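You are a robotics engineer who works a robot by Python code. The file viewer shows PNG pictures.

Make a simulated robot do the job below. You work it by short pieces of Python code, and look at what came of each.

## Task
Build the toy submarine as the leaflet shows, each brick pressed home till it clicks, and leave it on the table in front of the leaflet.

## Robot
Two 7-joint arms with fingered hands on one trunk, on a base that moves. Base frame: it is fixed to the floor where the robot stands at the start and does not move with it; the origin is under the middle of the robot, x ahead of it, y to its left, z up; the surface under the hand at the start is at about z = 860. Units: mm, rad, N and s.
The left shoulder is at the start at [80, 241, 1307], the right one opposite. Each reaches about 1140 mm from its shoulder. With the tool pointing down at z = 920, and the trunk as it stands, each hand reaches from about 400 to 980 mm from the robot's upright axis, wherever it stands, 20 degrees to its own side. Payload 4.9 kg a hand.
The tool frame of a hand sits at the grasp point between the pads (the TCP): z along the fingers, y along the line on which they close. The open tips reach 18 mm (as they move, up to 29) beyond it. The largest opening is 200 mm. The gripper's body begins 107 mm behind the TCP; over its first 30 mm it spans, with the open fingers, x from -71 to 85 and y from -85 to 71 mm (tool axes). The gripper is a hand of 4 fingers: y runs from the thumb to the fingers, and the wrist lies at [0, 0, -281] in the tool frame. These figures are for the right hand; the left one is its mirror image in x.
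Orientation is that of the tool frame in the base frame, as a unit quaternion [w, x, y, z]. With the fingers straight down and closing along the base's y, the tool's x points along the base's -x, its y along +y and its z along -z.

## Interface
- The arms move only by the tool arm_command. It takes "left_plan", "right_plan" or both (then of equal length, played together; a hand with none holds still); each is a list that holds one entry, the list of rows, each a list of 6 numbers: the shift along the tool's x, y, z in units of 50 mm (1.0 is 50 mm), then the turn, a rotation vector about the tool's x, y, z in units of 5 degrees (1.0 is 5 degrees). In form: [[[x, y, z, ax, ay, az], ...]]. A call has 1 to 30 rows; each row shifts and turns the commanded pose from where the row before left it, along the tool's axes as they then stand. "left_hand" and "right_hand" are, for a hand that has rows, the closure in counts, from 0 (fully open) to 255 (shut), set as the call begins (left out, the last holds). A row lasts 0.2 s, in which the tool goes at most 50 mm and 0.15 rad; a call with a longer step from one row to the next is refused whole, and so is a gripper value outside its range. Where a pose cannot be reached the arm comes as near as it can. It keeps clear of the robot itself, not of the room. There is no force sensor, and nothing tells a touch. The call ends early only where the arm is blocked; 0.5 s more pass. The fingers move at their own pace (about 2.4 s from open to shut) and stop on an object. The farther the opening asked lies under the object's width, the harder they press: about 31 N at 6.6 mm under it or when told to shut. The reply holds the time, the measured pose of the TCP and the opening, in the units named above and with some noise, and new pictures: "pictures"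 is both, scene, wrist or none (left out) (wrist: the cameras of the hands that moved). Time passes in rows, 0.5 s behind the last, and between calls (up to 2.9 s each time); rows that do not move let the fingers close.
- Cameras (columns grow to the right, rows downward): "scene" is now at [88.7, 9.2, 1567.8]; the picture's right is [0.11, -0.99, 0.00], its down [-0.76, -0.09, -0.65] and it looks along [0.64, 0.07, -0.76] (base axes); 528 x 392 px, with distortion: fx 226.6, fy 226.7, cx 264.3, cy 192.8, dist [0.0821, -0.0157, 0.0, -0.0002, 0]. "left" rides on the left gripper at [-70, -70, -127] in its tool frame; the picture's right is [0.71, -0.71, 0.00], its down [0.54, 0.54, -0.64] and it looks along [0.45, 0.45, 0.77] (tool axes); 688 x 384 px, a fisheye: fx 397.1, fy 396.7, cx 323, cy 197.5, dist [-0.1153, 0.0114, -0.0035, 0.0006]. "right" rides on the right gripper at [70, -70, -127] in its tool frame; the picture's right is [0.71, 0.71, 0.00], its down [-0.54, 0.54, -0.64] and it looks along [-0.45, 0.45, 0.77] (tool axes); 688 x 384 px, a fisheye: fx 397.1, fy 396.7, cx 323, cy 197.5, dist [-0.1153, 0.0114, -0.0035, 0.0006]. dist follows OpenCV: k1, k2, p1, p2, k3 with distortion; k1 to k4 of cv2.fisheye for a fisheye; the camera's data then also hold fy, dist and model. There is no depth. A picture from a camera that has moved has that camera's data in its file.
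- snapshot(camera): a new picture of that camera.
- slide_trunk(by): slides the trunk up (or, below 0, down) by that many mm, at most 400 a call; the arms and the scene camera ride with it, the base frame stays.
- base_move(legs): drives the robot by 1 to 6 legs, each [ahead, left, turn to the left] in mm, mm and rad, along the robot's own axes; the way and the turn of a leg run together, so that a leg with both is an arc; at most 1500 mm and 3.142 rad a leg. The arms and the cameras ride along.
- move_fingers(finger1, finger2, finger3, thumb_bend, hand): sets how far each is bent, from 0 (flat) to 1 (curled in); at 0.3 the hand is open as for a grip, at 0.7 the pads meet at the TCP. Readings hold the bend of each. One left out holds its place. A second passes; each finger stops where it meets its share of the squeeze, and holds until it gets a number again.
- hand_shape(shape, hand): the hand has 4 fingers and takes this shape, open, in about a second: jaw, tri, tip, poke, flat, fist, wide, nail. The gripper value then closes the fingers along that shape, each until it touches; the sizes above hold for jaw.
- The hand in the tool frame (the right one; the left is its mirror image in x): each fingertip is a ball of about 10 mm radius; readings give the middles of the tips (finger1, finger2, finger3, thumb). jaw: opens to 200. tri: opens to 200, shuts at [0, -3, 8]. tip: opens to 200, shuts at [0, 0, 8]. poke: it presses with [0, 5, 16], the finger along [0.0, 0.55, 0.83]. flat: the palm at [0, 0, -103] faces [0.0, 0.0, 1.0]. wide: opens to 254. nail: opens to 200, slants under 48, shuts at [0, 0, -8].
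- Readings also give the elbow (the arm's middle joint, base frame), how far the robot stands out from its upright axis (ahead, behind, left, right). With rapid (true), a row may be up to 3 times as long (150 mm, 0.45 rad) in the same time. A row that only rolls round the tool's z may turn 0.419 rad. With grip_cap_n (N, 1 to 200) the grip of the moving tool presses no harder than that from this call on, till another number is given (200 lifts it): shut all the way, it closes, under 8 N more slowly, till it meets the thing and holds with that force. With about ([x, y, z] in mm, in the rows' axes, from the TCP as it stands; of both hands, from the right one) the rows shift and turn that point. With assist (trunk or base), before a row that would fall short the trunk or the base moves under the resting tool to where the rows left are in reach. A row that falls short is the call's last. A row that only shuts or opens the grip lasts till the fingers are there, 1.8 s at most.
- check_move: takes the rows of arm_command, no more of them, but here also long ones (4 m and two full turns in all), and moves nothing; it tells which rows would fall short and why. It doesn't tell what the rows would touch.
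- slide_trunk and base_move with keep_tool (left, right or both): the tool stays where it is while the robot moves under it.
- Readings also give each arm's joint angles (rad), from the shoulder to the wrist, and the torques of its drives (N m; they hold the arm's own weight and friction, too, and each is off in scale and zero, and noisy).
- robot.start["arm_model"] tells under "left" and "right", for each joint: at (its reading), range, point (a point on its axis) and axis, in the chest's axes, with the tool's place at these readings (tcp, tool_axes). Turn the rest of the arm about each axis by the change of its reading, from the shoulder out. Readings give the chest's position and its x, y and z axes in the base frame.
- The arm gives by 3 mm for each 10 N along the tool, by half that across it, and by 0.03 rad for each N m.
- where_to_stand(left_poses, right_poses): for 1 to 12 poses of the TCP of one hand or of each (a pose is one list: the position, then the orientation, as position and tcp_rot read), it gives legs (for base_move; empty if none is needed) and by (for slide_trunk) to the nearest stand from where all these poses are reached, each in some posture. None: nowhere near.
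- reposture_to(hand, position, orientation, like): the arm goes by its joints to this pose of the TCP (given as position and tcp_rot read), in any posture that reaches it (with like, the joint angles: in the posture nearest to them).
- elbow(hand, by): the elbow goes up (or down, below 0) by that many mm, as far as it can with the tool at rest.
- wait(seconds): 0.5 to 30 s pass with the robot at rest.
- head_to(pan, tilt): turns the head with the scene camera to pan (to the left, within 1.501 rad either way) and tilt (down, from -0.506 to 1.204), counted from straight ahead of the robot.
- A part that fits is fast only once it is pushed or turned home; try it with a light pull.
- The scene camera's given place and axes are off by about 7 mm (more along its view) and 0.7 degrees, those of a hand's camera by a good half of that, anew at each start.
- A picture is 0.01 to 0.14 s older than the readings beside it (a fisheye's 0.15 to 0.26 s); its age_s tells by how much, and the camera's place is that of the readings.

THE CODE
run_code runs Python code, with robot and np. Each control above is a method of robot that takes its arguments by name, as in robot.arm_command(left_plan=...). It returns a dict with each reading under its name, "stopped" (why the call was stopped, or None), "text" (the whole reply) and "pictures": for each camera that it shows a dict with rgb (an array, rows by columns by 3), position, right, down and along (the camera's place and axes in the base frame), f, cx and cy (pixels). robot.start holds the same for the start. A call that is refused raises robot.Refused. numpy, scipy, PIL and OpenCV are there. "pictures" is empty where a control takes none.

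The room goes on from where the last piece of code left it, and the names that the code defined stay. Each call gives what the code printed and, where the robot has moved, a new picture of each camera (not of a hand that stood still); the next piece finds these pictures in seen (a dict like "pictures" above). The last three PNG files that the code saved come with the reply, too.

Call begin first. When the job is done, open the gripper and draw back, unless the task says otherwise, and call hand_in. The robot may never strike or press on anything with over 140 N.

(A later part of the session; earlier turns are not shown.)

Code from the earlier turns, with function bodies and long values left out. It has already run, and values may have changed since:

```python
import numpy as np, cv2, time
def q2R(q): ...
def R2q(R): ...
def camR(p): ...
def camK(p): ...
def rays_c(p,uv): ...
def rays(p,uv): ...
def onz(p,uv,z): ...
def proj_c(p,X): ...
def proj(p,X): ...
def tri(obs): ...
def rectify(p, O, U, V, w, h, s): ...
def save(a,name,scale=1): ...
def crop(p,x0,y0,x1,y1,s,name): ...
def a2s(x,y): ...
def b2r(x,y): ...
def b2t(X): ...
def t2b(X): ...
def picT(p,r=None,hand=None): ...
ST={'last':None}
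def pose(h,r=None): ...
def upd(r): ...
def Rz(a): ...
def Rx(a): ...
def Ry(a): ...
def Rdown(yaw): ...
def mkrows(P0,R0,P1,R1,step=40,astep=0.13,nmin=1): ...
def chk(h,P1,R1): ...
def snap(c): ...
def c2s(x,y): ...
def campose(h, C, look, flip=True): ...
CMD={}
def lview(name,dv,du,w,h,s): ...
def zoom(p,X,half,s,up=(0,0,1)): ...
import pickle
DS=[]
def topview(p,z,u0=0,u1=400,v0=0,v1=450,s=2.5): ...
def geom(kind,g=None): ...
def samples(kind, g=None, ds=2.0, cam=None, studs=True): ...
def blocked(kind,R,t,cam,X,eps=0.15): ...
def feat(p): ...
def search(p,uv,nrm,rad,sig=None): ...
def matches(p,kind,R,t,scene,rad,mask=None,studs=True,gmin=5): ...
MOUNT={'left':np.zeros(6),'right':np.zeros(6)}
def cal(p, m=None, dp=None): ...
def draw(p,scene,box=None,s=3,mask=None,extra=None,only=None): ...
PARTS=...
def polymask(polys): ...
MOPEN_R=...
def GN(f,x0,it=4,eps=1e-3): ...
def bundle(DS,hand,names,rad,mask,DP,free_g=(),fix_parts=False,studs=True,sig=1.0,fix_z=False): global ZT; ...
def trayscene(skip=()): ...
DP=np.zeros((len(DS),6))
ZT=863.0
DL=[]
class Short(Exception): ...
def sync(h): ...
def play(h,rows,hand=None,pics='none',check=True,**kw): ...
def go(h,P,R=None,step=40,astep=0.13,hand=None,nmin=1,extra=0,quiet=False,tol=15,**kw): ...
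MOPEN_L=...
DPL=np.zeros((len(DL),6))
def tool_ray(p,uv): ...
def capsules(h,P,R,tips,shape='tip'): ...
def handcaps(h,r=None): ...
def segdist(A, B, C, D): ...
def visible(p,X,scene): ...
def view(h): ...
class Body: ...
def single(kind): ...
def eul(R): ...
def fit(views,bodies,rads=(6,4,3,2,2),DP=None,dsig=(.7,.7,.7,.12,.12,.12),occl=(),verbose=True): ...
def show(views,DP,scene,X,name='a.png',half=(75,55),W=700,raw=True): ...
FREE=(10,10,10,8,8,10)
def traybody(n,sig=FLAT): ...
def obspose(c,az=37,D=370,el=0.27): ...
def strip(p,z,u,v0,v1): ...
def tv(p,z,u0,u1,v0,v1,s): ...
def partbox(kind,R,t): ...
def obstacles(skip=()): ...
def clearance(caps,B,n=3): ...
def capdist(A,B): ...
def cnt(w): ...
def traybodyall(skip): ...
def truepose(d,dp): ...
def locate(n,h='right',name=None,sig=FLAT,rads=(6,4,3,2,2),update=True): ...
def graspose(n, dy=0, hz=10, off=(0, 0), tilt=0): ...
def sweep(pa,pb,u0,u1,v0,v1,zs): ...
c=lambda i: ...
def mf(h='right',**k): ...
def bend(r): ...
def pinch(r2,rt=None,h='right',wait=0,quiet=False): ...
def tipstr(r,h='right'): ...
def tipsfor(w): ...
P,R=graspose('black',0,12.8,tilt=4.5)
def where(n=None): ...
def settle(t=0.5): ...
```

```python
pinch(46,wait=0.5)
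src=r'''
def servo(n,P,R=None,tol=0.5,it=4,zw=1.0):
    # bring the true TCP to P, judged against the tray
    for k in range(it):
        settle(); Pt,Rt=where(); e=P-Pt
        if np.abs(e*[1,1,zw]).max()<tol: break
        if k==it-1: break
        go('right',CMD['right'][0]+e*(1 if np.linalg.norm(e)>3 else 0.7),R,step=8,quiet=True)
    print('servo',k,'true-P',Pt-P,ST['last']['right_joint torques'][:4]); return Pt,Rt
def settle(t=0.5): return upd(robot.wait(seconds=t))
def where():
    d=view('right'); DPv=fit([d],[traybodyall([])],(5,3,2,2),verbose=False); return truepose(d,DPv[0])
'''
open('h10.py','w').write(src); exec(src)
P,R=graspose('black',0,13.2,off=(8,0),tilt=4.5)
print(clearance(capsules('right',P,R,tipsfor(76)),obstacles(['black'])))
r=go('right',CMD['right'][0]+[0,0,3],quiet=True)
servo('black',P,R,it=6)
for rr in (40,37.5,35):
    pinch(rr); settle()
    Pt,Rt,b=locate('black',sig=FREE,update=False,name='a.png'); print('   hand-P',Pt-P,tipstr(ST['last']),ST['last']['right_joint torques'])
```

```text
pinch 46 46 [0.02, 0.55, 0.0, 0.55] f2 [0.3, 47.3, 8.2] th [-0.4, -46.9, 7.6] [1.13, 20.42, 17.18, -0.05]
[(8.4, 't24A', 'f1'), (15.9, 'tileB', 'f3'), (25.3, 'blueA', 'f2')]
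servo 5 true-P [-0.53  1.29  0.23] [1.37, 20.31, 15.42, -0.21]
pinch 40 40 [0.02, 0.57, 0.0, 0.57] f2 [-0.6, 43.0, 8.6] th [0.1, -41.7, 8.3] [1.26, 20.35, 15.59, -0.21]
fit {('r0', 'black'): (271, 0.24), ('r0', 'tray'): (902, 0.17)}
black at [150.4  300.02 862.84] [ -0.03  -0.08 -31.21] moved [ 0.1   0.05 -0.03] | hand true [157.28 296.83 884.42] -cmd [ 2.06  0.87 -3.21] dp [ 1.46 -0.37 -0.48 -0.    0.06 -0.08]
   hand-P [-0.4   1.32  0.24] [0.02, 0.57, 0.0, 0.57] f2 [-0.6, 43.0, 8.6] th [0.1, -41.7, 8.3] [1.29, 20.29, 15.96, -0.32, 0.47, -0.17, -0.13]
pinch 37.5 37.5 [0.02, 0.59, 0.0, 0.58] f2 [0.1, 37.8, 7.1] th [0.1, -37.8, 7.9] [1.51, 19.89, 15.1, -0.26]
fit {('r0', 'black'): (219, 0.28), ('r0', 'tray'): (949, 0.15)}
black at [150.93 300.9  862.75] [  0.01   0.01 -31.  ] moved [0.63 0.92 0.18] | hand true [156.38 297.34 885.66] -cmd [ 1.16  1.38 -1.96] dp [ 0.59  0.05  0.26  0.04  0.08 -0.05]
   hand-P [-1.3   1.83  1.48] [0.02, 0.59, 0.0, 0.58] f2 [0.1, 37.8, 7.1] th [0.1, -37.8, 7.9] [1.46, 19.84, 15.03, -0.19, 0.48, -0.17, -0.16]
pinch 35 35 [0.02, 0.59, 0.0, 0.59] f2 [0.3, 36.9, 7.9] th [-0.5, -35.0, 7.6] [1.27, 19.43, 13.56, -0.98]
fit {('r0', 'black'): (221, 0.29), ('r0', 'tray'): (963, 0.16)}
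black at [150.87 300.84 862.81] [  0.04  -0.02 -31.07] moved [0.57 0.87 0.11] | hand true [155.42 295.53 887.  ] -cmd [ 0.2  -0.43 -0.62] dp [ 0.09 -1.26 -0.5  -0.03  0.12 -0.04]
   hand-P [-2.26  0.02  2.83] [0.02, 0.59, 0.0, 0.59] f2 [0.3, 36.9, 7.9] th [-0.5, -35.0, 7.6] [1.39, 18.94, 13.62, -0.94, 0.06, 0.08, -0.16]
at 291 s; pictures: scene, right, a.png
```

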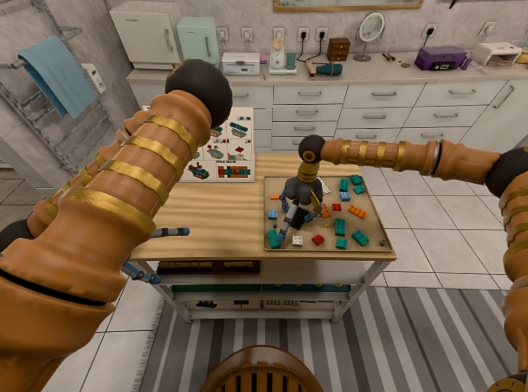

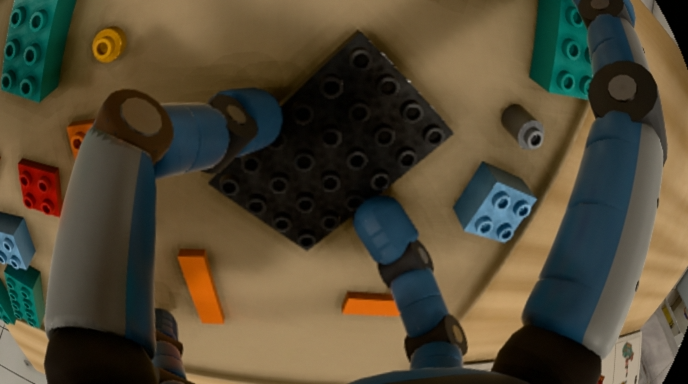

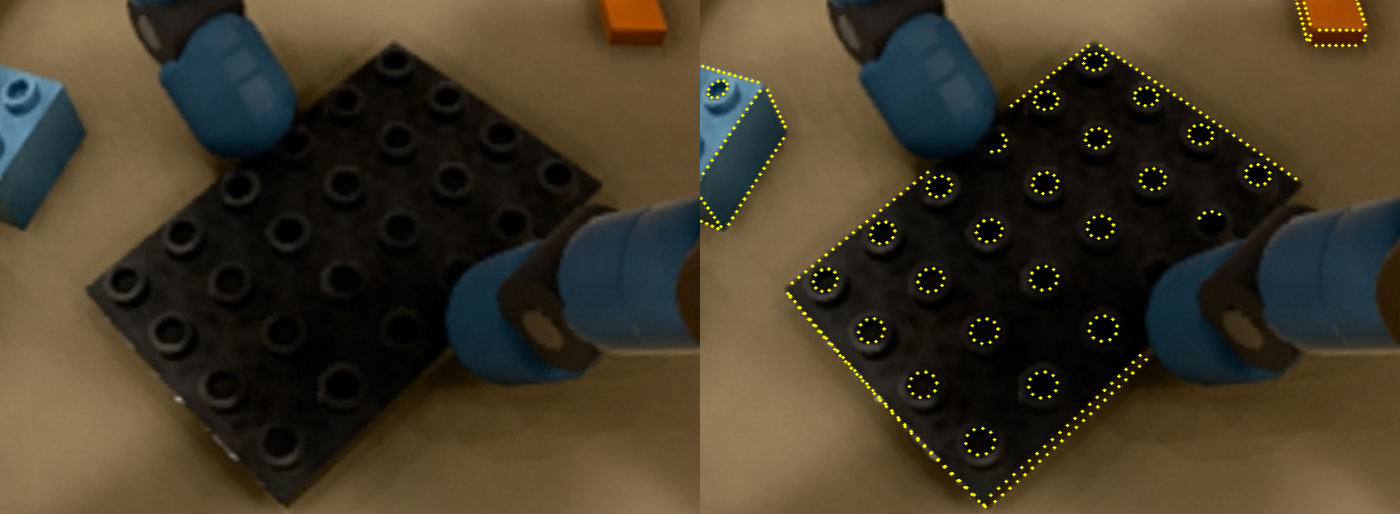

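```python
for dz in (5,5):
    r=go('right',CMD['right'][0]+[0,0,dz],step=2,quiet=True); settle()
    Pt,Rt,b=locate('black',sig=FREE,update=False,name='a.png',rads=(12,8,6,4,3,2,2)); print('   hand-P',Pt-P,tipstr(ST['last']),ST['last']['right_joint torques'])
```

```text
fit {('r0', 'black'): (211, 0.22), ('r0', 'tray'): (999, 0.15)}
black at [150.75 300.65 862.79] [ -0.02   0.05 -31.03] moved [0.45 0.67 0.16] | hand true [157.43 296.5  888.98] -cmd [ 2.21  0.54 -3.64] dp [ 1.37 -0.36 -0.62 -0.    0.08 -0.03]
   hand-P [-0.25  0.99  4.8 ] [0.02, 0.6, 0.0, 0.6] f2 [-0.5, 35.8, 7.7] th [-0.5, -35.0, 7.6] [1.4, 20.3, 16.29, -0.19, 0.48, -0.04, -0.1]
fit {('r0', 'black'): (233, 0.22), ('r0', 'tray'): (1017, 0.16)}
black at [150.72 300.63 862.87] [ -0.1    0.01 -31.04] moved [0.42 0.65 0.14] | hand true [157.93 296.69 894.24] -cmd [ 2.71  0.73 -3.38] dp [ 0.26 -0.14 -0.46 -0.01  0.07  0.02]
   hand-P [ 0.25  1.18 10.07] [0.02, 0.6, 0.0, 0.6] f2 [-0.5, 35.8, 7.7] th [-0.5, -35.0, 7.6] [1.29, 20.27, 17.16, -0.35, 0.49, 0.17, -0.14]
at 294 s; pictures: scene, right, a.png
```

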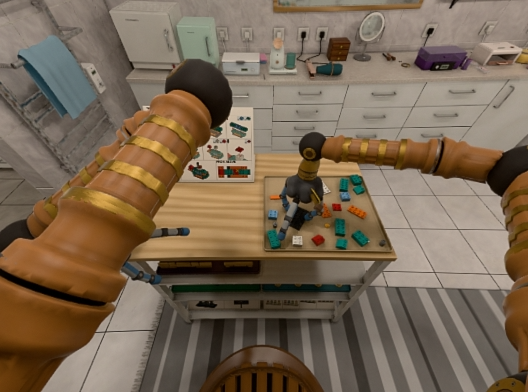

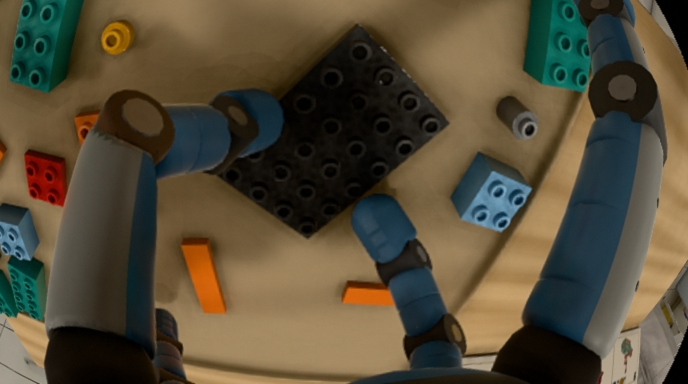

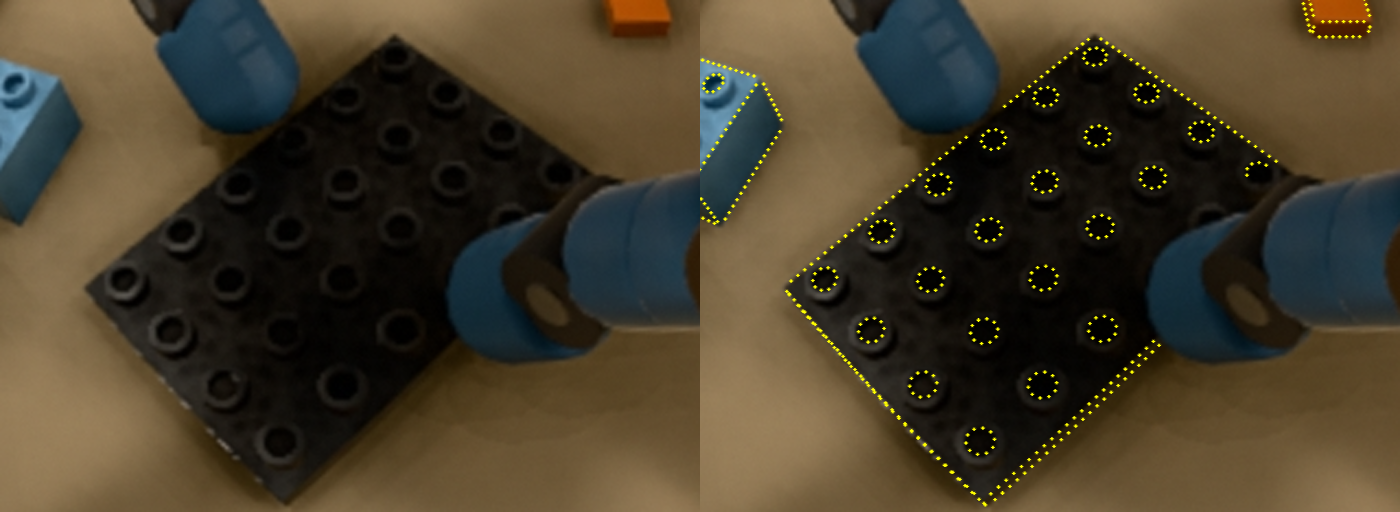

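```python
pinch(46); r=go('right',CMD['right'][0]+[0,0,50]); settle(); locate('black')
print(chk('right',[160,500,900],Rdown(-165)))
r=go('right',[160,500,950],Rdown(-165)); r=go('right',[160,500,890])
settle(); print(where())
def probe(z0,dz=1.5,n=14,thr=1.3):
    P0=CMD['right'][0].copy(); r=go('right',[P0[0],P0[1],z0],quiet=True,step=8); r=settle(); t0=r['right_joint torques'][2]
    for i in range(n):
        r=go('right',CMD['right'][0]-[0,0,dz],quiet=True)
        if t0-r['right_joint torques'][2]>thr: break
    r=settle(); Pt,Rt=where(); tips=np.array(r['right_fingertips'])
    print('contact: TCP z %.2f  dJ3 %.2f  tips z'%(Pt[2],t0-r['right_joint torques'][2]),(Pt+tips@Rt.T)[:,2],tips[1],tips[3])
    r=go('right',CMD['right'][0]+[0,0,20],quiet=True)
for rr in (47,30,18):
    pinch(rr,wait=1); probe(888)
```

```text
pinch 46 46 [0.02, 0.55, 0.0, 0.55] f2 [0.6, 46.4, 7.8] th [0.4, -49.0, 8.9] [1.17, 20.68, 17.25, -0.05]
right at [157.26 298.49 943.  ] err [ 2.04  2.53 -4.62] aerr [-0.25 -0.01  0.09] w 133.6
fit {('r0', 'black'): (319, 0.31), ('r0', 'tray'): (1051, 0.17)}
black at [150.68 300.55 863.  ] [ -0.     0.   -31.02] moved [0.38 0.58 0.17] | hand true [157.62 296.53 943.69] -cmd [ 2.4   0.56 -3.93] dp [ 0.14 -1.94  0.59 -0.17  0.08  0.03]
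every row is in reach
right fingertips at the last pose, as now bent (base frame): [[936.0, 195.0, 911.0], [792.0, 162.0, 893.0], [657.0, 223.0, 912.0], [801.0, 256.0, 893.0]]
right at [160.87 502.46 945.7 ] err [ 0.87  2.46 -4.3 ] aerr [-0.04  0.11 -0.05] w 133.6
right at [161.12 500.1  886.1 ] err [ 1.12  0.1  -3.9 ] aerr [-0.18  0.18  0.18] w 133.6
(array([161.24, 500.18, 887.29]), array([[ 0.97,  0.26, -0.  ],
       [ 0.26, -0.97, -0.  ],
       [-0.  ,  0.  , -1.  ]]))
pinch 47 47 [0.02, 0.55, 0.0, 0.55] f2 [0.6, 46.4, 7.8] th [0.4, -49.0, 8.9] [1.36, 22.18, 17.44, 0.52]
contact: TCP z 879.08  dJ3 3.77  tips z [888.91 870.15 888.66 869.52] [-0.1 46.8  8.9] [  0.6 -47.4   9.6]
pinch 30 30 [0.02, 0.62, 0.0, 0.62] f2 [0.3, 29.6, 6.7] th [0.0, -30.3, 8.6] [1.36, 22.16, 17.31, 0.18]
contact: TCP z 879.71  dJ3 2.96  tips z [889.12 871.53 889.69 870.98] [ 0.3 29.1  8.2] [  0.1 -30.    8.7]
pinch 18 18 [0.02, 0.66, 0.0, 0.66] f2 [1.0, 20.3, 8.1] th [0.2, -20.8, 7.8] [1.4, 22.29, 17.64, 0.3]
contact: TCP z 879.07  dJ3 3.10  tips z [888.75 871.42 888.79 871.22] [ 0.  18.8  7.7] [  0.2 -20.8   7.8]
at 323 s; pictures: scene, right
```

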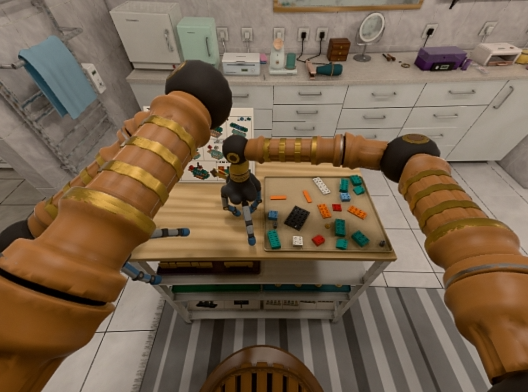

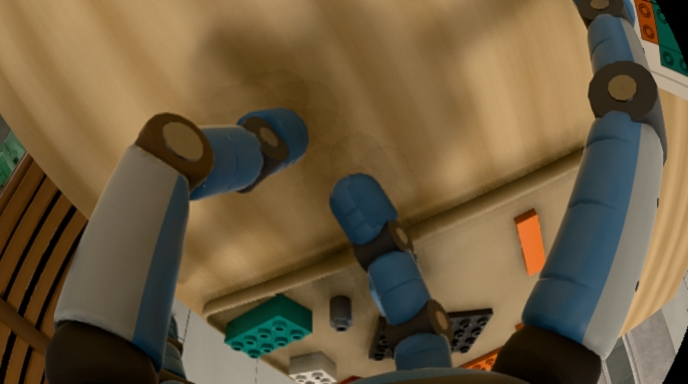

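```python
r=go('right',[160,500,910],quiet=True)
r=upd(robot.hand_shape(shape='nail',hand='right'))
for w,z0 in ((74,886),(58,880),(42,873),(26,873)):
    r=go('right',[160,500,900],hand=cnt(w),extra=14,quiet=True); print(w,r['right_width'],r['right_bend'],r['right_fingertips'])
    probe(z0+3)
```

```text
74 74.4 [0.0, 0.55, 0.0, 0.55] [[144.2, -0.5, -11.7], [-0.7, 47.0, 8.5], [-144.3, 0.6, -12.5], [0.0, -47.4, 7.7]]
contact: TCP z 879.49  dJ3 1.93  tips z [889.92 871.1  892.26 871.67] [-0.7 47.   8.5] [  0.  -47.4   7.7]
58 58.8 [0.02, 0.6, 0.0, 0.53] [[138.0, -0.6, -6.1], [-0.2, 38.3, -0.2], [-144.2, 0.3, -11.5], [0.6, -39.3, -0.7]]
contact: TCP z 869.99  dJ3 2.82  tips z [880.09 870.45 882.1  870.94] [-0.2 39.1 -0.7] [  0.6 -39.3  -0.7]
42 42.4 [0.0, 0.67, 0.0, 0.56] [[143.4, 0.2, -10.7], [-0.4, 30.3, -8.2], [-146.1, -0.2, -13.8], [-0.3, -31.2, -7.8]]
contact: TCP z 860.63  dJ3 2.11  tips z [870.73 869.91 875.04 869.65] [ 0.1 30.9 -9.2] [  0.  -32.   -9.1]
26 27.0 [0.0, 0.71, 0.0, 0.59] [[146.2, 0.0, -12.6], [0.3, 23.1, -8.7], [-146.3, -0.2, -13.5], [-0.1, -22.5, -7.8]]
contact: TCP z 861.13  dJ3 1.83  tips z [873.25 869.87 875.11 868.89] [ 0.3 23.1 -8.7] [ -0.1 -22.5  -7.8]
at 363 s; pictures: scene, right
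```

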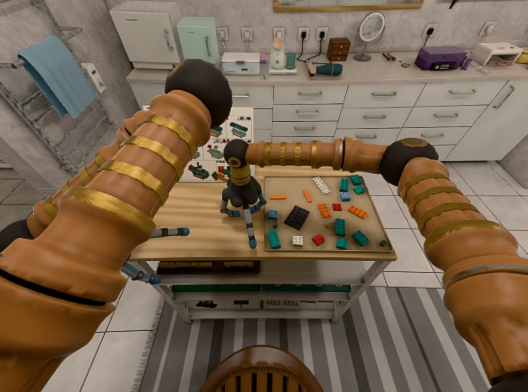

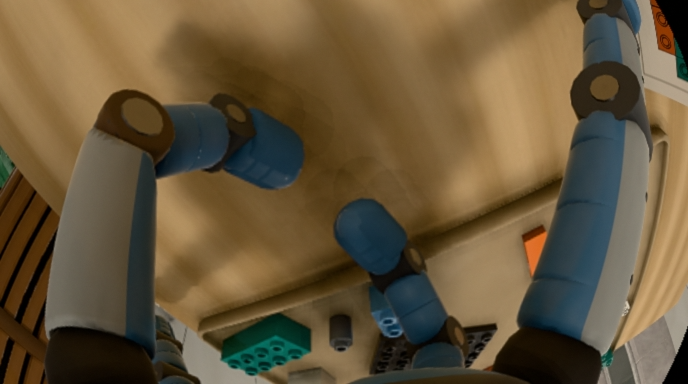

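```python
r=go('right',[160,500,930],quiet=True)
def ft(tag=''): r=ST['last']; print(tag,r['time_s'],r['right_shape'],r['right_width'],r['right_bend'],r['right_fingertips'])
def hold(n=5,**k): return go('right',CMD['right'][0],extra=n-1,quiet=True,**k)
r=mf(finger1=0.,finger3=0.); settle(1); ft('after side fingers')
r=mf(finger2=0.73,thumb_bend=0.61); settle(1); ft('bend')
r=upd(robot.hand_shape(shape='nail',hand='right')); hold(15,hand=cnt(20)); ft('w20')
hold(2,hand=255,grip_cap_n=5); ft('shut')
for i in range(6): hold(3); ft()
r=mf(finger1=0.,finger3=0.); settle(2); ft('after side fingers')
```

```text
{'finger1': 0.0, 'finger3': 0.0} [0.02, 0.71, 0.0, 0.59] 126.5 [[140.2, 0.3, -9.9], [0.3, 23.1, -8.7], [-140.1, -0.7, -10.7], [-0.1, -22.5, -7.8]] 365.1
after side fingers 366.1 fingers 126.3 [0.09, 0.71, 0.0, 0.59] [[139.4, 1.0, -10.2], [0.3, 23.1, -8.7], [-140.0, 0.3, -9.5], [-0.1, -22.5, -7.8]]
{'finger2': 0.73, 'thumb_bend': 0.61} [0.09, 0.77, 0.0, 0.62] 126.2 [[139.4, 1.0, -10.2], [-0.5, -1.0, -5.8], [-140.0, 0.3, -9.5], [0.2, -22.9, -2.2]] 367.4
bend 368.4 fingers 126.2 [0.09, 0.73, 0.0, 0.62] [[139.4, 1.0, -10.2], [0.8, 2.9, 2.5], [-140.0, 0.3, -9.5], [0.2, -22.9, -2.2]]
w20 374.3 nail 21.1 [0.0, 0.72, 0.0, 0.6] [[146.5, -0.1, -13.4], [0.3, 18.7, -8.4], [-145.9, -0.1, -13.3], [0.3, -21.2, -8.5]]
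shut 375.8 nail 0.0 [0.0, 0.75, 0.08, 0.65] [[139.0, 0.3, -6.6], [0.3, 7.5, -7.5], [-138.9, 0.0, -7.0], [0.0, -8.2, -8.1]]
 376.7 nail 0.0 [0.17, 0.75, 0.21, 0.65] [[127.1, -0.6, 2.0], [0.3, 7.5, -7.5], [-122.8, -0.1, 2.7], [0.0, -8.2, -8.1]]
 377.4 nail 0.0 [0.17, 0.75, 0.22, 0.65] [[127.1, -0.6, 2.0], [0.3, 7.5, -7.5], [-121.3, -0.3, 4.2], [0.0, -8.2, -8.1]]
 378.1 nail 0.0 [0.17, 0.75, 0.22, 0.65] [[127.1, -0.6, 2.0], [0.3, 7.5, -7.5], [-121.3, -0.3, 4.2], [0.0, -8.2, -8.1]]
 378.8 nail 0.0 [0.17, 0.75, 0.22, 0.65] [[127.1, -0.6, 2.0], [0.3, 7.5, -7.5], [-121.3, -0.3, 4.2], [0.0, -8.2, -8.1]]
 379.5 nail 0.0 [0.17, 0.75, 0.22, 0.65] [[127.1, -0.6, 2.0], [0.3, 7.5, -7.5], [-121.3, -0.3, 4.2], [0.0, -8.2, -8.1]]
 380.2 nail 0.0 [0.17, 0.75, 0.22, 0.65] [[127.1, -0.6, 2.0], [0.3, 7.5, -7.5], [-121.3, -0.3, 4.2], [0.0, -8.2, -8.1]]
{'finger1': 0.0, 'finger3': 0.0} [0.16, 0.75, 0.19, 0.65] 115.0 [[130.4, 0.5, -0.6], [0.3, 7.5, -7.5], [-125.8, -0.2, -0.2], [0.0, -8.2, -8.1]] 381.5
after side fingers 383.5 fingers 119.9 [0.13, 0.75, 0.1, 0.65] [[133.8, -0.3, -5.9], [0.3, 7.5, -7.5], [-138.8, -0.8, -9.8], [0.0, -8.2, -8.1]]
at 383 s; pictures: scene, right
```

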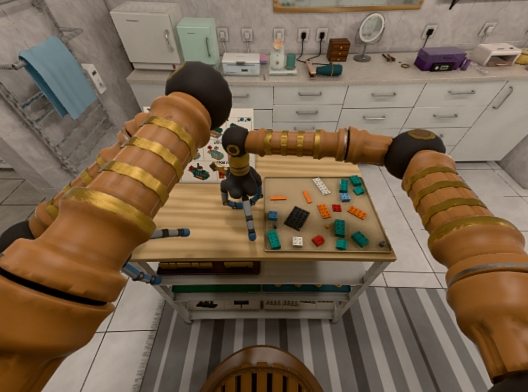

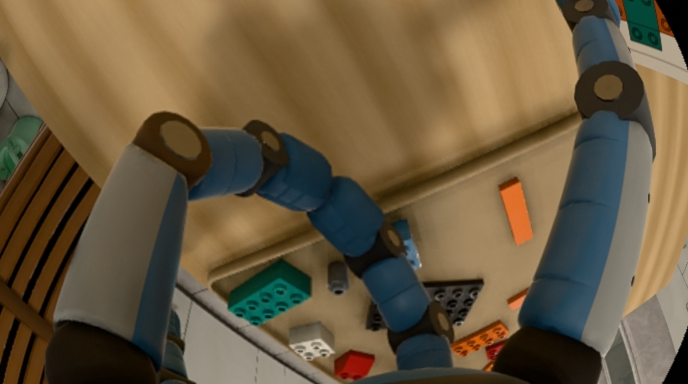

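```python
hold(1,grip_cap_n=200); r=upd(robot.hand_shape(shape='nail',hand='right')); hold(15,hand=cnt(27)); ft()
def nailtips(w,side=(146,-12.5)): return np.array([[side[0],0,side[1]],[0,w/2+10,-8],[-side[0],0,side[1]],[0,-w/2-10,-8]])
def nailpose(n,dy=0,off=(0,0),tilt=0,z=865.6):
    k,u,v,y=PARTS[n]; R=Rdown(y+dy)@Ry(tilt); c=np.array([u,v,z+8])+Rz(y)@[off[0],off[1],0]
    return c-R@[0,0,-8],R
P,R=nailpose('tileB',0,(6,0),tilt=0.8)
for side in ((146,-12.5),(138,-6),(127,2)): print(clearance(capsules('right',P,R,nailtips(27,side)),obstacles(['tileB'])))
r=go('right',[240,300,950],Rdown(-80)); r=go('right',P+[0,0,25],R); settle(); locate('tileB')
servo('tileB',P+[0,0,5],R,tol=0.8,zw=0.5); locate('tileB',name='a.png')
```

```text
391.0 nail 27.1 [0.0, 0.71, 0.0, 0.6] [[146.1, 0.3, -12.9], [-0.6, 23.0, -8.7], [-146.0, -0.1, -13.0], [-0.2, -22.9, -8.2]]
[(5.1, 'yellow', 'f1'), (7.7, 'wplate', 'th'), (15.6, 'rimF', 'f3')]
[(7.0, 'yellow', 'f1'), (7.7, 'wplate', 'th'), (8.5, 'rimF', 'f3')]
[(-1.6, 'rimF', 'f3'), (7.7, 'wplate', 'th'), (10.8, 'orA', 'f1')]
right at [242.06 301.39 947.3 ] err [ 2.06  1.39 -2.7 ] aerr [0.21 0.14 0.25] w 27.1
right at [263.19 252.51 888.5 ] err [ 0.89  1.93 -2.1 ] aerr [-0.18  0.43  0.21] w 27.1
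fit {('r0', 'tileB'): (77, 0.18), ('r0', 'tray'): (671, 0.22)}
tileB at [256.8  249.18 863.  ] [ 0.  -0.  13.5] moved [ 0.23 -0.02  0.02] | hand true [263.85 251.76 887.67] -cmd [ 1.55  1.18 -2.93] dp [ 0.58 -1.1  -0.53  0.   -0.03  0.01]
servo 3 true-P [-0.4   0.02 -0.87] [1.08, 23.36, 16.93, -1.04]
fit {('r0', 'tileB'): (89, 0.2), ('r0', 'tray'): (539, 0.24)}
tileB at [256.68 249.18 863.  ] [ 0.   -0.   13.61] moved [-0.12 -0.    0.12] | hand true [261.89 250.61 869.73] -cmd [ 2.41  1.4  -4.32] dp [ 0.71  0.14 -0.67  0.02 -0.   -0.09]
at 401 s; pictures: scene, right, a.png
```

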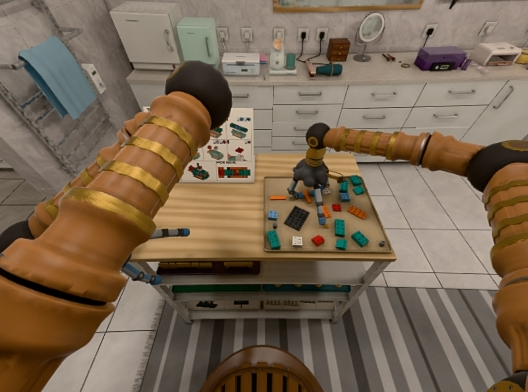

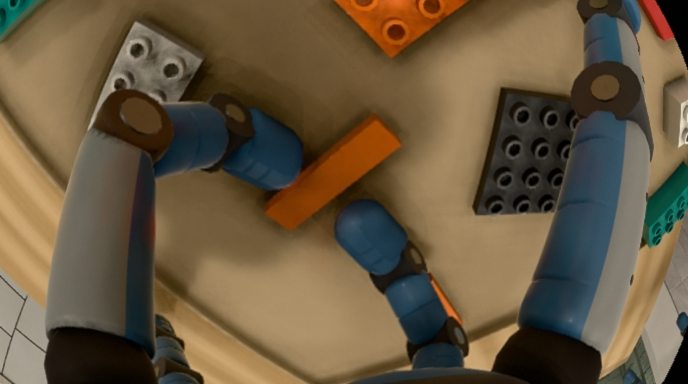

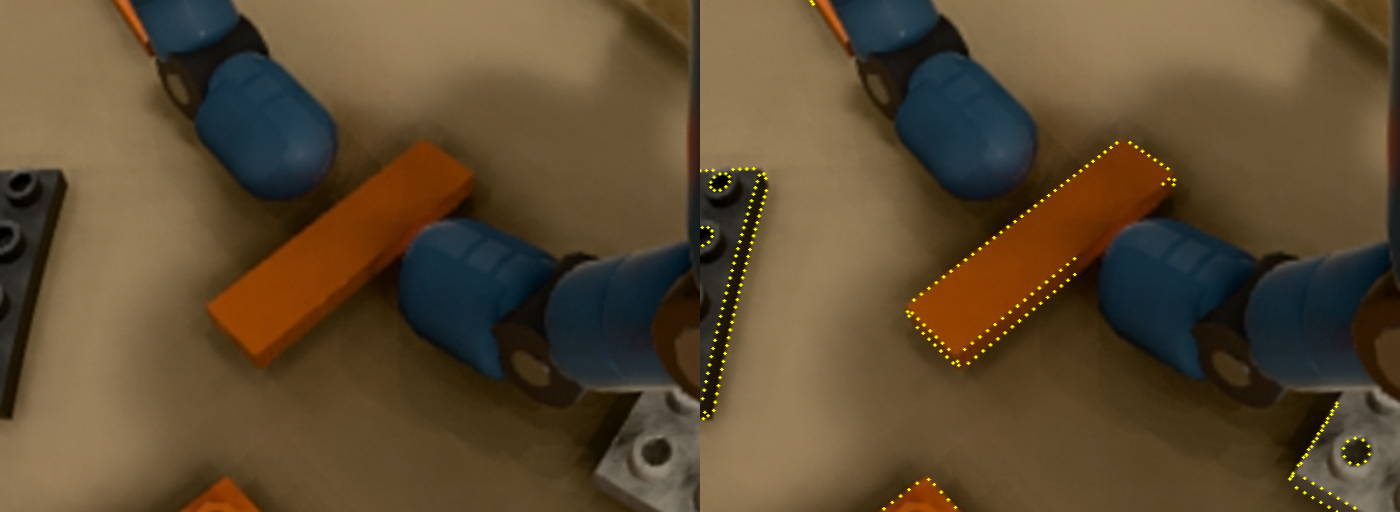

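```python
src=r'''
def ft(tag=''): r=ST['last']; print(tag,r['time_s'],r['right_shape'],r['right_width'],r['right_bend'],r['right_fingertips'])
def hold(n=5,h='right',**k): return go(h,CMD[h][0],extra=n-1,quiet=True,**k)
def mf(h='right',**k):
    r=upd(robot.move_fingers(hand=h,**k)); return r
def touchdown(dz=1.0,n=12,thr=0.9):
    t0=np.array(ST['last']['right_joint torques'])
    for i in range(n):
        r=go('right',CMD['right'][0]-[0,0,dz],quiet=True)
        d=t0-r['right_joint torques']
        if d[2]>thr: break
    print('touchdown after',(i+1)*dz,'dT',d[:4]); return d
def worldrows(h,steps):
    P,R=CMD[h]; return [[float(x) for x in np.r_[R.T@np.array(s,float)/50,0,0,0]] for s in steps]
def seq(h,steps,**k):
    r=play(h,worldrows(h,steps),check=False,**k); CMD[h]=(CMD[h][0]+np.sum(np.array(steps,float),0),CMD[h][1])
    if r.get('stopped'): sync(h)
    return r
'''
open('h11.py','w').write(src); exec(src)
touchdown(); settle(); print(where()[0]-P); ft()
r=seq('right',[[0,0,0]]*4,hand=255,grip_cap_n=5); ft('shut'); print(r['right_joint torques'])
d1=view('right')
r=seq('right',[[0,0,4],[0,0,8],[0,0,8]]); ft('lifted')
r=mf(finger1=0.,finger3=0.); settle(1); ft()
d2=view('right'); save(np.hstack([d1['rgb'][40:300,180:500],d2['rgb'][40:300,180:500]]),'a.png',2.2)
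```

```text
touchdown after 6.0 dT [0.5  1.49 1.26 0.19]
[-2.09  0.24  1.85]
 404.4 nail 27.8 [0.0, 0.71, 0.0, 0.59] [[146.1, 0.3, -12.9], [-0.6, 23.0, -8.7], [-146.0, -0.1, -13.0], [-0.2, -22.9, -8.2]]
shut 405.7 nail 7.1 [0.0, 0.74, 0.0, 0.64] [[143.6, 0.2, -11.3], [0.5, 11.9, -8.8], [-143.6, -0.4, -11.0], [0.4, -11.8, -9.2]]
[0.9, 22.4, 15.44, -1.48, 0.13, 0.22, -0.07]
lifted 406.8 nail 0.0 [0.0, 0.75, 0.0, 0.66] [[143.8, 0.5, -12.1], [0.4, 8.3, -6.7], [-140.2, -0.8, -8.6], [0.2, -8.2, -7.7]]
 409.2 fingers 131.3 [0.0, 0.75, 0.0, 0.66] [[145.7, -0.5, -14.2], [0.3, 7.0, -7.9], [-140.8, -0.3, -9.9], [-0.3, -7.3, -7.9]]
at 409 s; pictures: scene, right, a.png
```

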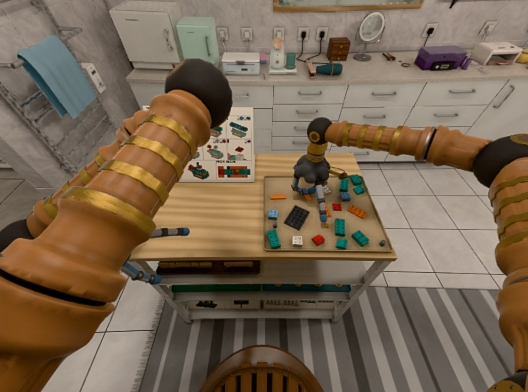

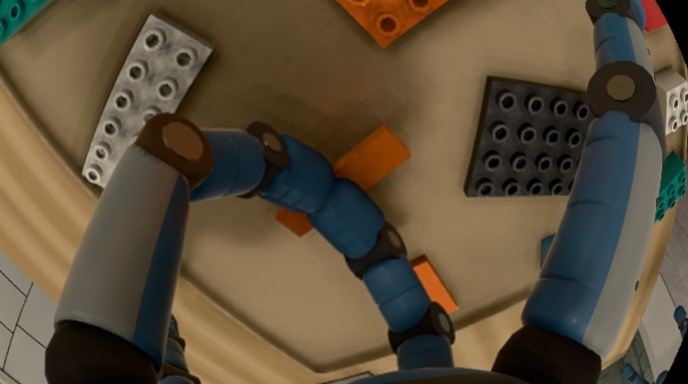

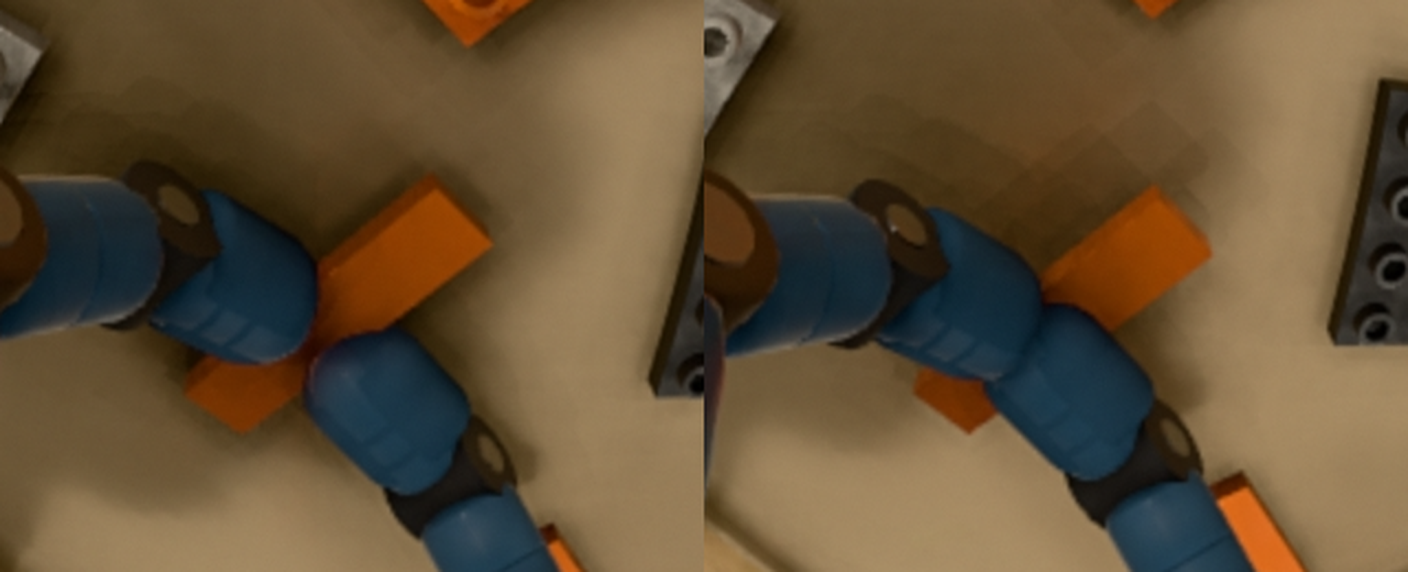

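```python
b=traybody('tileB',FREE); DPv=fit([d1],[b,traybodyall(['tileB'])],(6,4,3,2,2)); Pt,Rt=truepose(d1,DPv[0]); print(b.t,eul(b.R),Pt,Pt+d1['tips']@Rt.T)
hold(1,grip_cap_n=200); r=go('right',CMD['right'][0]+[0,0,30]); settle(); locate('tileB')
# extra strongly tilted views to pin the camera's offset along the tool
r=upd(robot.hand_shape(shape='tip',hand='right')); hold(12,hand=0)
D2=[]
for u,v,z,yw,rx,ry in [(170,240,1000,-45,0,-35),(170,240,1000,-45,35,0),(170,240,1000,-45,-35,0),(100,240,1000,-45,0,35),(170,180,1000,45,-35,0),(170,160,1000,45,35,0),(170,240,1000,45,0,-35),(170,240,1000,-135,0,-35),(170,300,1000,-135,-35,0)]:
    try:
        R=Rx(rx)@Ry(ry)@Rdown(yw); C=capsules('right',np.array([u,v,z]),R,np.array([[146,0,-12.5],[0,110,8],[-146,0,-12.5],[0,-110,8]]))
        cl=clearance(C,obstacles(),1)[0][0]
        if cl<20: z+=20-cl
        r=go('right',[u,v,z],R); settle(); D2.append(view('right'))
    except Short as e: print('skip',str(e)[:150])
r=go('right',[200,300,1000],Rdown(-45))
```

```text
fit {('r0', 'tileB'): (67, 0.2), ('r0', 'tray'): (623, 0.23)}
[256.54 249.67 863.03] [ 0.19 -0.05 13.37] [260.22 249.46 868.24] [[120.86 215.86 882.38]
 [257.08 260.98 877.  ]
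 [400.03 283.05 876.39]
 [262.78 237.98 877.49]]
right at [263.21 250.48 914.8 ] err [ 3.72  1.28 -3.25] aerr [-0.4   0.36  0.21] w 124.0
fit {('r0', 'tileB'): (3, 0.81), ('r0', 'tray'): (841, 0.22)}
tileB at [256.92 247.96 863.  ] [-0.    0.   10.83] moved [ 0.24 -1.22 -2.79] | hand true [263.55 249.65 914.61] -cmd [ 4.07  0.45 -3.44] dp [ 0.57 -0.85 -0.19 -0.05 -0.03 -0.14]
right at [171.94 240.42 998.7 ] err [ 1.94  0.42 -1.3 ] aerr [ 0.3  -0.06 -0.22] w 199.3
right at [172.13 241.03 997.  ] err [ 2.13  1.03 -3.  ] aerr [-0.01  0.41  0.25] w 199.3
right at [172.54 241.93 997.2 ] err [ 2.54  1.93 -2.8 ] aerr [-0.07  0.14 -0.03] w 199.3
right at [102.7  240.76 997.  ] err [ 2.7   0.76 -3.  ] aerr [0.01 0.26 0.22] w 199.3
right at [172.09 182.28 998.6 ] err [ 2.09  2.28 -1.4 ] aerr [-0.21  0.45  0.14] w 199.3
right at [171.31 162.09 996.8 ] err [ 1.31  2.09 -3.2 ] aerr [ 0.01 -0.13  0.1 ] w 199.3
right at [172.19 241.16 996.4 ] err [ 2.19  1.16 -3.6 ] aerr [ 0.16  0.13 -0.19] w 199.3
right at [172.46 240.72 996.2 ] err [ 2.46  0.72 -3.8 ] aerr [0.13 0.45 0.15] w 199.3
right at [171.84 301.78 997.5 ] err [ 1.84  1.78 -2.5 ] aerr [-0.47 -0.04  0.06] w 199.3
right at [201.76 303.84 996.5 ] err [ 1.76  3.84 -3.5 ] aerr [0.05 0.22 0.29] w 199.3
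at 447 s; pictures: scene, right
```

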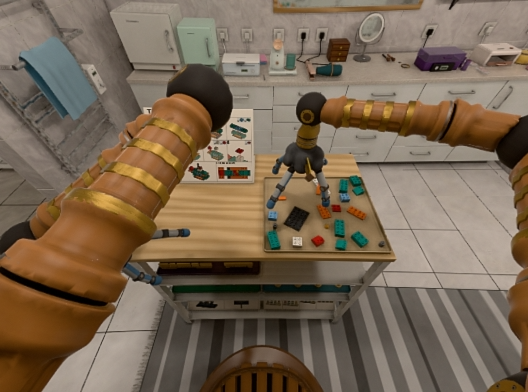

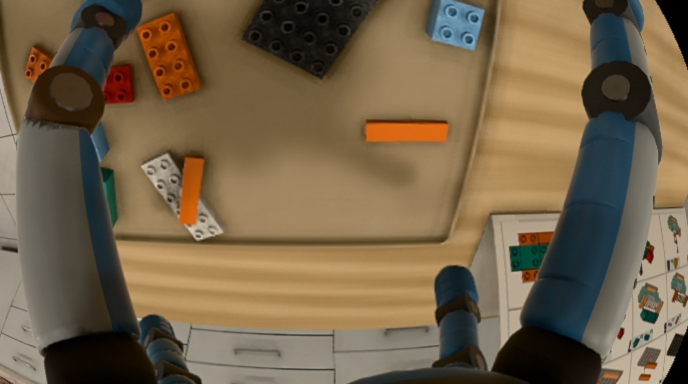

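```python
d3=ST['loc'][0]
for d in (d1,d2,d3):
    P0,R0=d['tcp']; b=Body(single('tile'),Rz(13.4),P0+[-4,0,-5],FREE,'tile')
    DPv=fit([d],[b,traybodyall(['tileB'])],(12,10,8,6,4,3,2,2)); Pt,Rt=truepose(d,DPv[0])
    print('tile in tool',(b.t-Pt)@Rt,eul(b.R),'world',b.t,'tips',d['tips'][1],d['tips'][3])
    show([d],DPv,b.scene(),b.t,'a.png',half=(45,35))
DP2=np.zeros((len(D2),6)); keep={k:PARTS.pop(k) for k in ('tileB','wplate','black','t24A')}
import copy
DSa=DS+D2; DPa=np.vstack([DP,DP2]); M0=MOUNT['right'].copy(); P_0=copy.deepcopy(PARTS)
for rad in (6,4,3,2,2): print(bundle(DSa,'right',list(PARTS),rad,MOPEN_R,DPa,sig=rad/3))
print(DPa[18:]); PARTS.update(keep)
```

```text
fit {('r0', 'tile'): (66, 0.25), ('r0', 'tray'): (622, 0.22)}
tile in tool [3.33 1.2  5.43] [ 0.23 -0.17 13.34] world [256.6  249.79 862.87] tips [ 0.5 11.9 -8.8] [  0.4 -11.8  -9.2]
fit {('r0', 'tile'): (62, 0.36), ('r0', 'tray'): (772, 0.22)}
tile in tool [6.24 6.51 4.51] [24.7   3.61 15.12] world [253.26 253.55 881.33] tips [ 0.3  7.  -7.9] [-0.3 -7.3 -7.9]
fit {('r0', 'tile'): (63, 0.42), ('r0', 'tray'): (845, 0.22)}
tile in tool [6.59 6.93 4.37] [25.22  1.49 13.87] world [255.43 254.8  910.35] tips [ 0.3  7.  -7.9] [-0.3 -7.3 -7.9]
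n 29182 med 0.38 mount [-0.77 -0.52 -1.99  0.2   0.77  0.11] ZT 864.55
n 29103 med 0.29 mount [-0.7  -0.24 -2.31  0.19  0.75  0.11] ZT 865.18
n 28933 med 0.25 mount [-0.68 -0.22 -2.38  0.17  0.74  0.11] ZT 865.37
n 28531 med 0.23 mount [-0.68 -0.21 -2.41  0.17  0.74  0.11] ZT 865.47
n 28518 med 0.23 mount [-0.69 -0.21 -2.42  0.16  0.74  0.11] ZT 865.50
[[-0.16  0.51 -0.91  0.11  0.06  0.01]
 [ 0.41 -0.72  0.49 -0.   -0.05 -0.04]
 [ 0.1  -0.2  -0.08  0.01  0.01  0.01]
 [-0.49  0.38  0.09 -0.02  0.05  0.04]
 [ 0.49  0.37  0.41  0.   -0.06 -0.08]
 [ 1.15 -0.27 -1.2  -0.09 -0.09 -0.05]
 [ 0.35 -0.12  0.14 -0.01 -0.03 -0.  ]
 [-0.38 -0.67  0.59 -0.08 -0.01 -0.04]
 [-1.11 -0.32  0.05  0.02  0.06 -0.13]]
at 447 s; pictures: a.png
```

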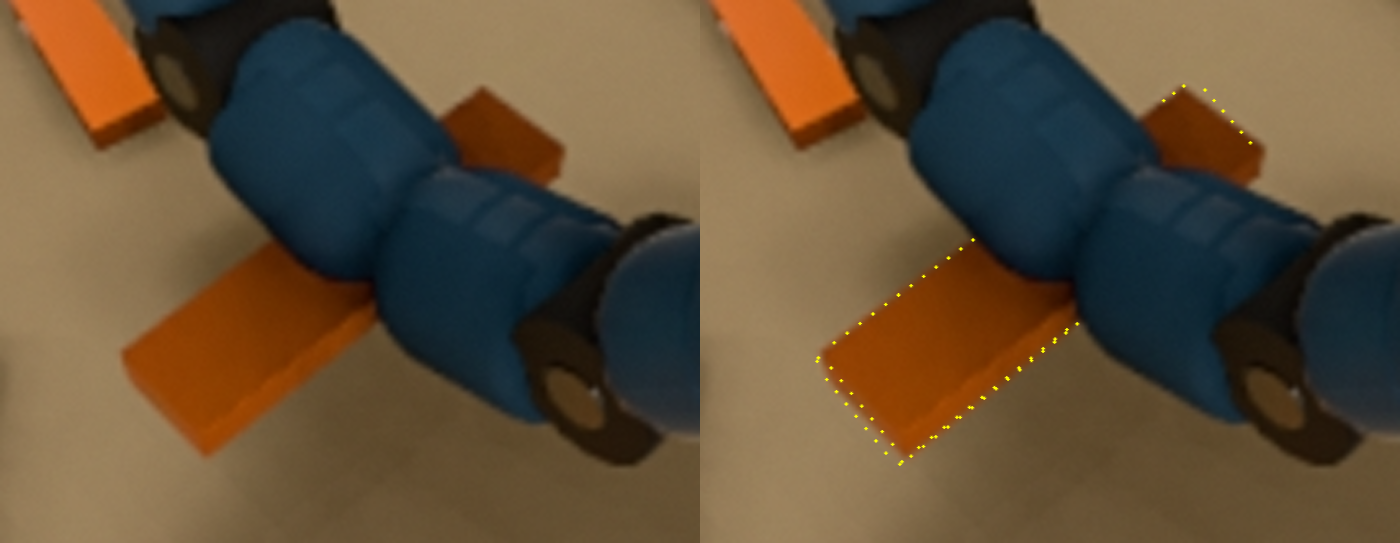

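```python
for n in keep: print(n,PARTS[n])
for d in (d1,d2,d3):
    P0,R0=d['tcp']
    for init in ([3.5,0,3],[3.5,0,6],[3.5,0,9]):
        b=Body(single('tile'),Rz(13.4),P0+R0@init,(3,3,3,3,3,3),'tile')
        DPv=fit([d],[b,traybodyall(['tileB'])],(8,6,4,3,2,2,2,2),verbose=True); Pt,Rt=truepose(d,DPv[0])
        print('  tile in tool',(b.t-Pt)@Rt,eul(b.R),'world',b.t)
save(np.hstack([cv2.resize(d['rgb'][100:260,250:430],None,fx=4,fy=4,interpolation=cv2.INTER_CUBIC)[::-1,::-1] for d in (d1,d3)]),'b.png')
show([d],DPv,b.scene(),b.t,'a.png',half=(45,35))
```

```text
tileB ['tile', np.float64(256.9177080415924), np.float64(247.96462402928154), np.float64(10.828261496857126)]
wplate ['p26', np.float64(317.428875033728), np.float64(181.8265484060002), np.float64(20.57313731539717)]
black ['black', np.float64(150.67563449149506), np.float64(300.55420693910145), np.float64(-31.01536906508443)]
t24A ['b24', np.float64(53.21501093265579), np.float64(392.2253667698895), np.float64(13.589892635783242)]
fit {('r0', 'tile'): (68, 0.21), ('r0', 'tray'): (626, 0.22)}
  tile in tool [3.29 1.   2.85] [ 0.13 -0.16 13.33] world [256.57 249.75 865.4 ]
fit {('r0', 'tile'): (69, 0.24), ('r0', 'tray'): (625, 0.21)}
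  tile in tool [3.04 1.31 3.34] [ 0.36 -0.54 13.11] world [256.73 250.1  864.9 ]
fit {('r0', 'tile'): (67, 0.33), ('r0', 'tray'): (626, 0.22)}
  tile in tool [2.72 1.68 3.97] [ 0.53 -1.09 12.86] world [256.94 250.53 864.26]
fit {('r0', 'tile'): (32, 0.19), ('r0', 'tray'): (792, 0.21)}
  tile in tool [4.87 3.53 4.82] [ 0.29  1.57 13.5 ] world [255.12 251.11 880.95]
fit {('r0', 'tile'): (32, 0.16), ('r0', 'tray'): (792, 0.21)}
  tile in tool [4.36 4.02 6.01] [-0.17  0.61 12.8 ] world [255.48 251.69 879.75]
fit {('r0', 'tile'): (15, 0.68), ('r0', 'tray'): (792, 0.21)}
  tile in tool [4.14 0.2  7.9 ] [ 0.23 -3.03 13.27] world [256.57 248.01 877.87]
fit {('r0', 'tile'): (35, 0.27), ('r0', 'tray'): (828, 0.22)}
  tile in tool [5.65 4.02 4.99] [-0.6  -1.31 12.25] world [256.85 252.29 909.69]
fit {('r0', 'tile'): (35, 0.22), ('r0', 'tray'): (829, 0.22)}
  tile in tool [5.15 4.57 5.99] [-0.51 -2.19 11.85] world [257.19 252.93 908.67]
fit {('r0', 'tile'): (13, 0.48), ('r0', 'tray'): (827, 0.22)}
  tile in tool [ 4.41 -0.55  7.71] [ 0.25 -3.85 13.39] world [259.07 248.11 906.96]
at 447 s; pictures: b.png, a.png
```

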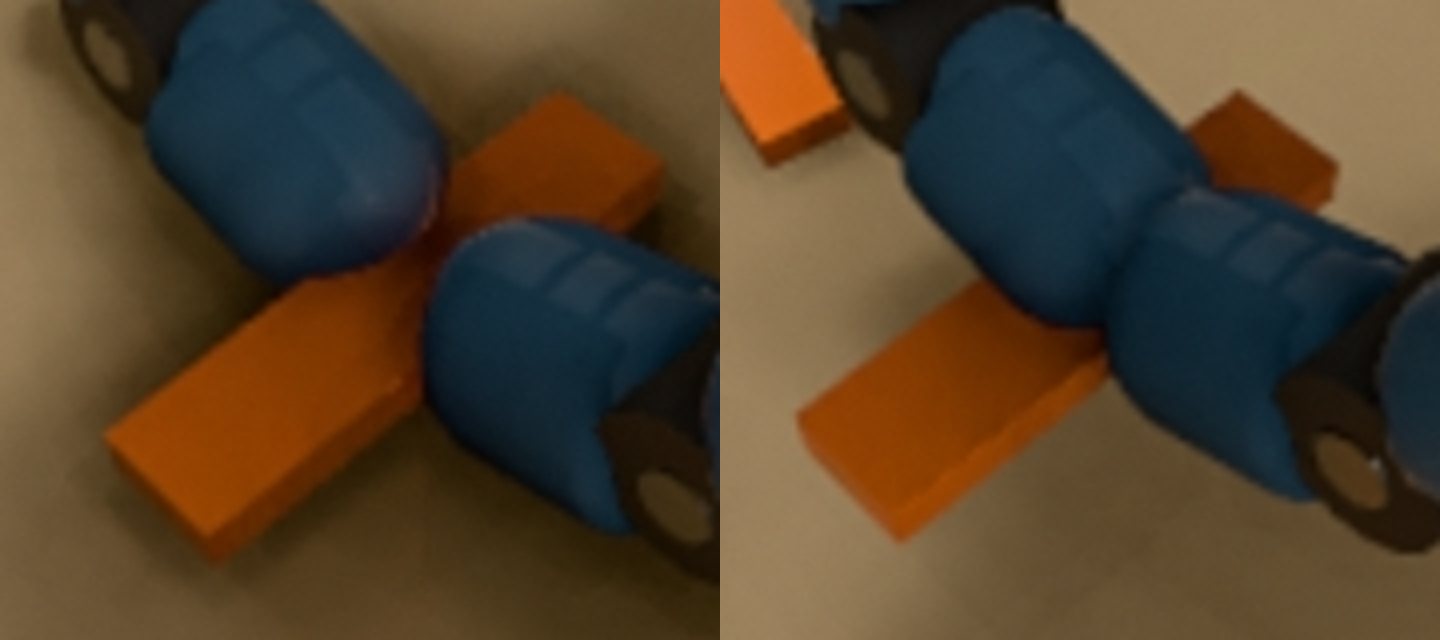

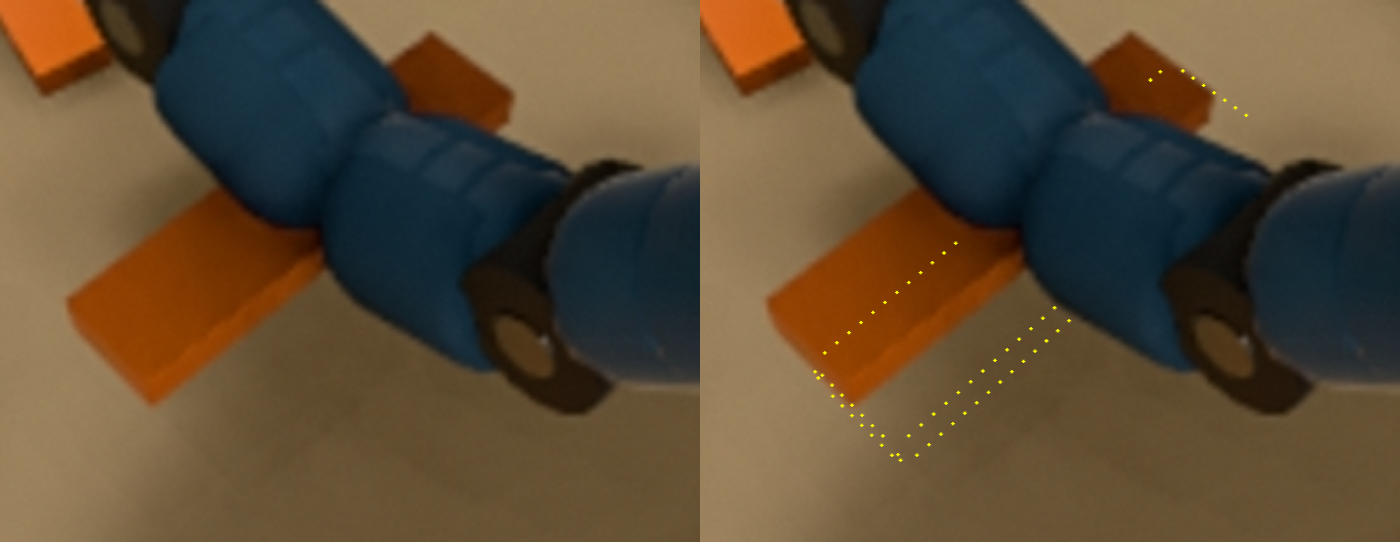

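```python
P_now=copy.deepcopy(PARTS)
for k in ('tileB','wplate','black','t24A'): PARTS.pop(k)
for rad in (4,3,2,2): print(bundle(DL,'left',list(PARTS),rad,MOPEN_L,DPL,fix_parts=True,fix_z=True,sig=rad/3))
PARTS.update({k:P_now[k] for k in ('wplate','black','t24A')}); pickle.dump((MOUNT,PARTS,ZT),open('cal.pkl','wb'))
r=go('right',[300,200,930],Rdown(-45)); settle(); v1=view('right')
r=go('right',[300,200,930],Rdown(45)); settle(); v2=view('right')
save(np.hstack([tv(cal(v),880,250,380,120,250,5) for v in (v1,v2)]),'a.png')
```

```text
n 11686 med 1.47 mount [-4.12  1.56 -0.71 -0.18  0.41 -0.17] ZT 865.50
n 11880 med 0.69 mount [-4.11  1.95 -1.4  -0.2   0.4  -0.16] ZT 865.50
n 11792 med 0.29 mount [-4.    1.84 -1.53 -0.25  0.38 -0.16] ZT 865.50
n 11748 med 0.24 mount [-3.95  1.8  -1.56 -0.27  0.37 -0.17] ZT 865.50
right at [302.64 199.35 925.5 ] err [ 2.64 -0.65 -4.5 ] aerr [-0.02  0.47  0.04] w 199.3
right at [301.7  201.24 927.3 ] err [ 1.7   1.24 -2.7 ] aerr [0.13 0.22 0.15] w 199.3
at 452 s; pictures: scene, right, a.png
```

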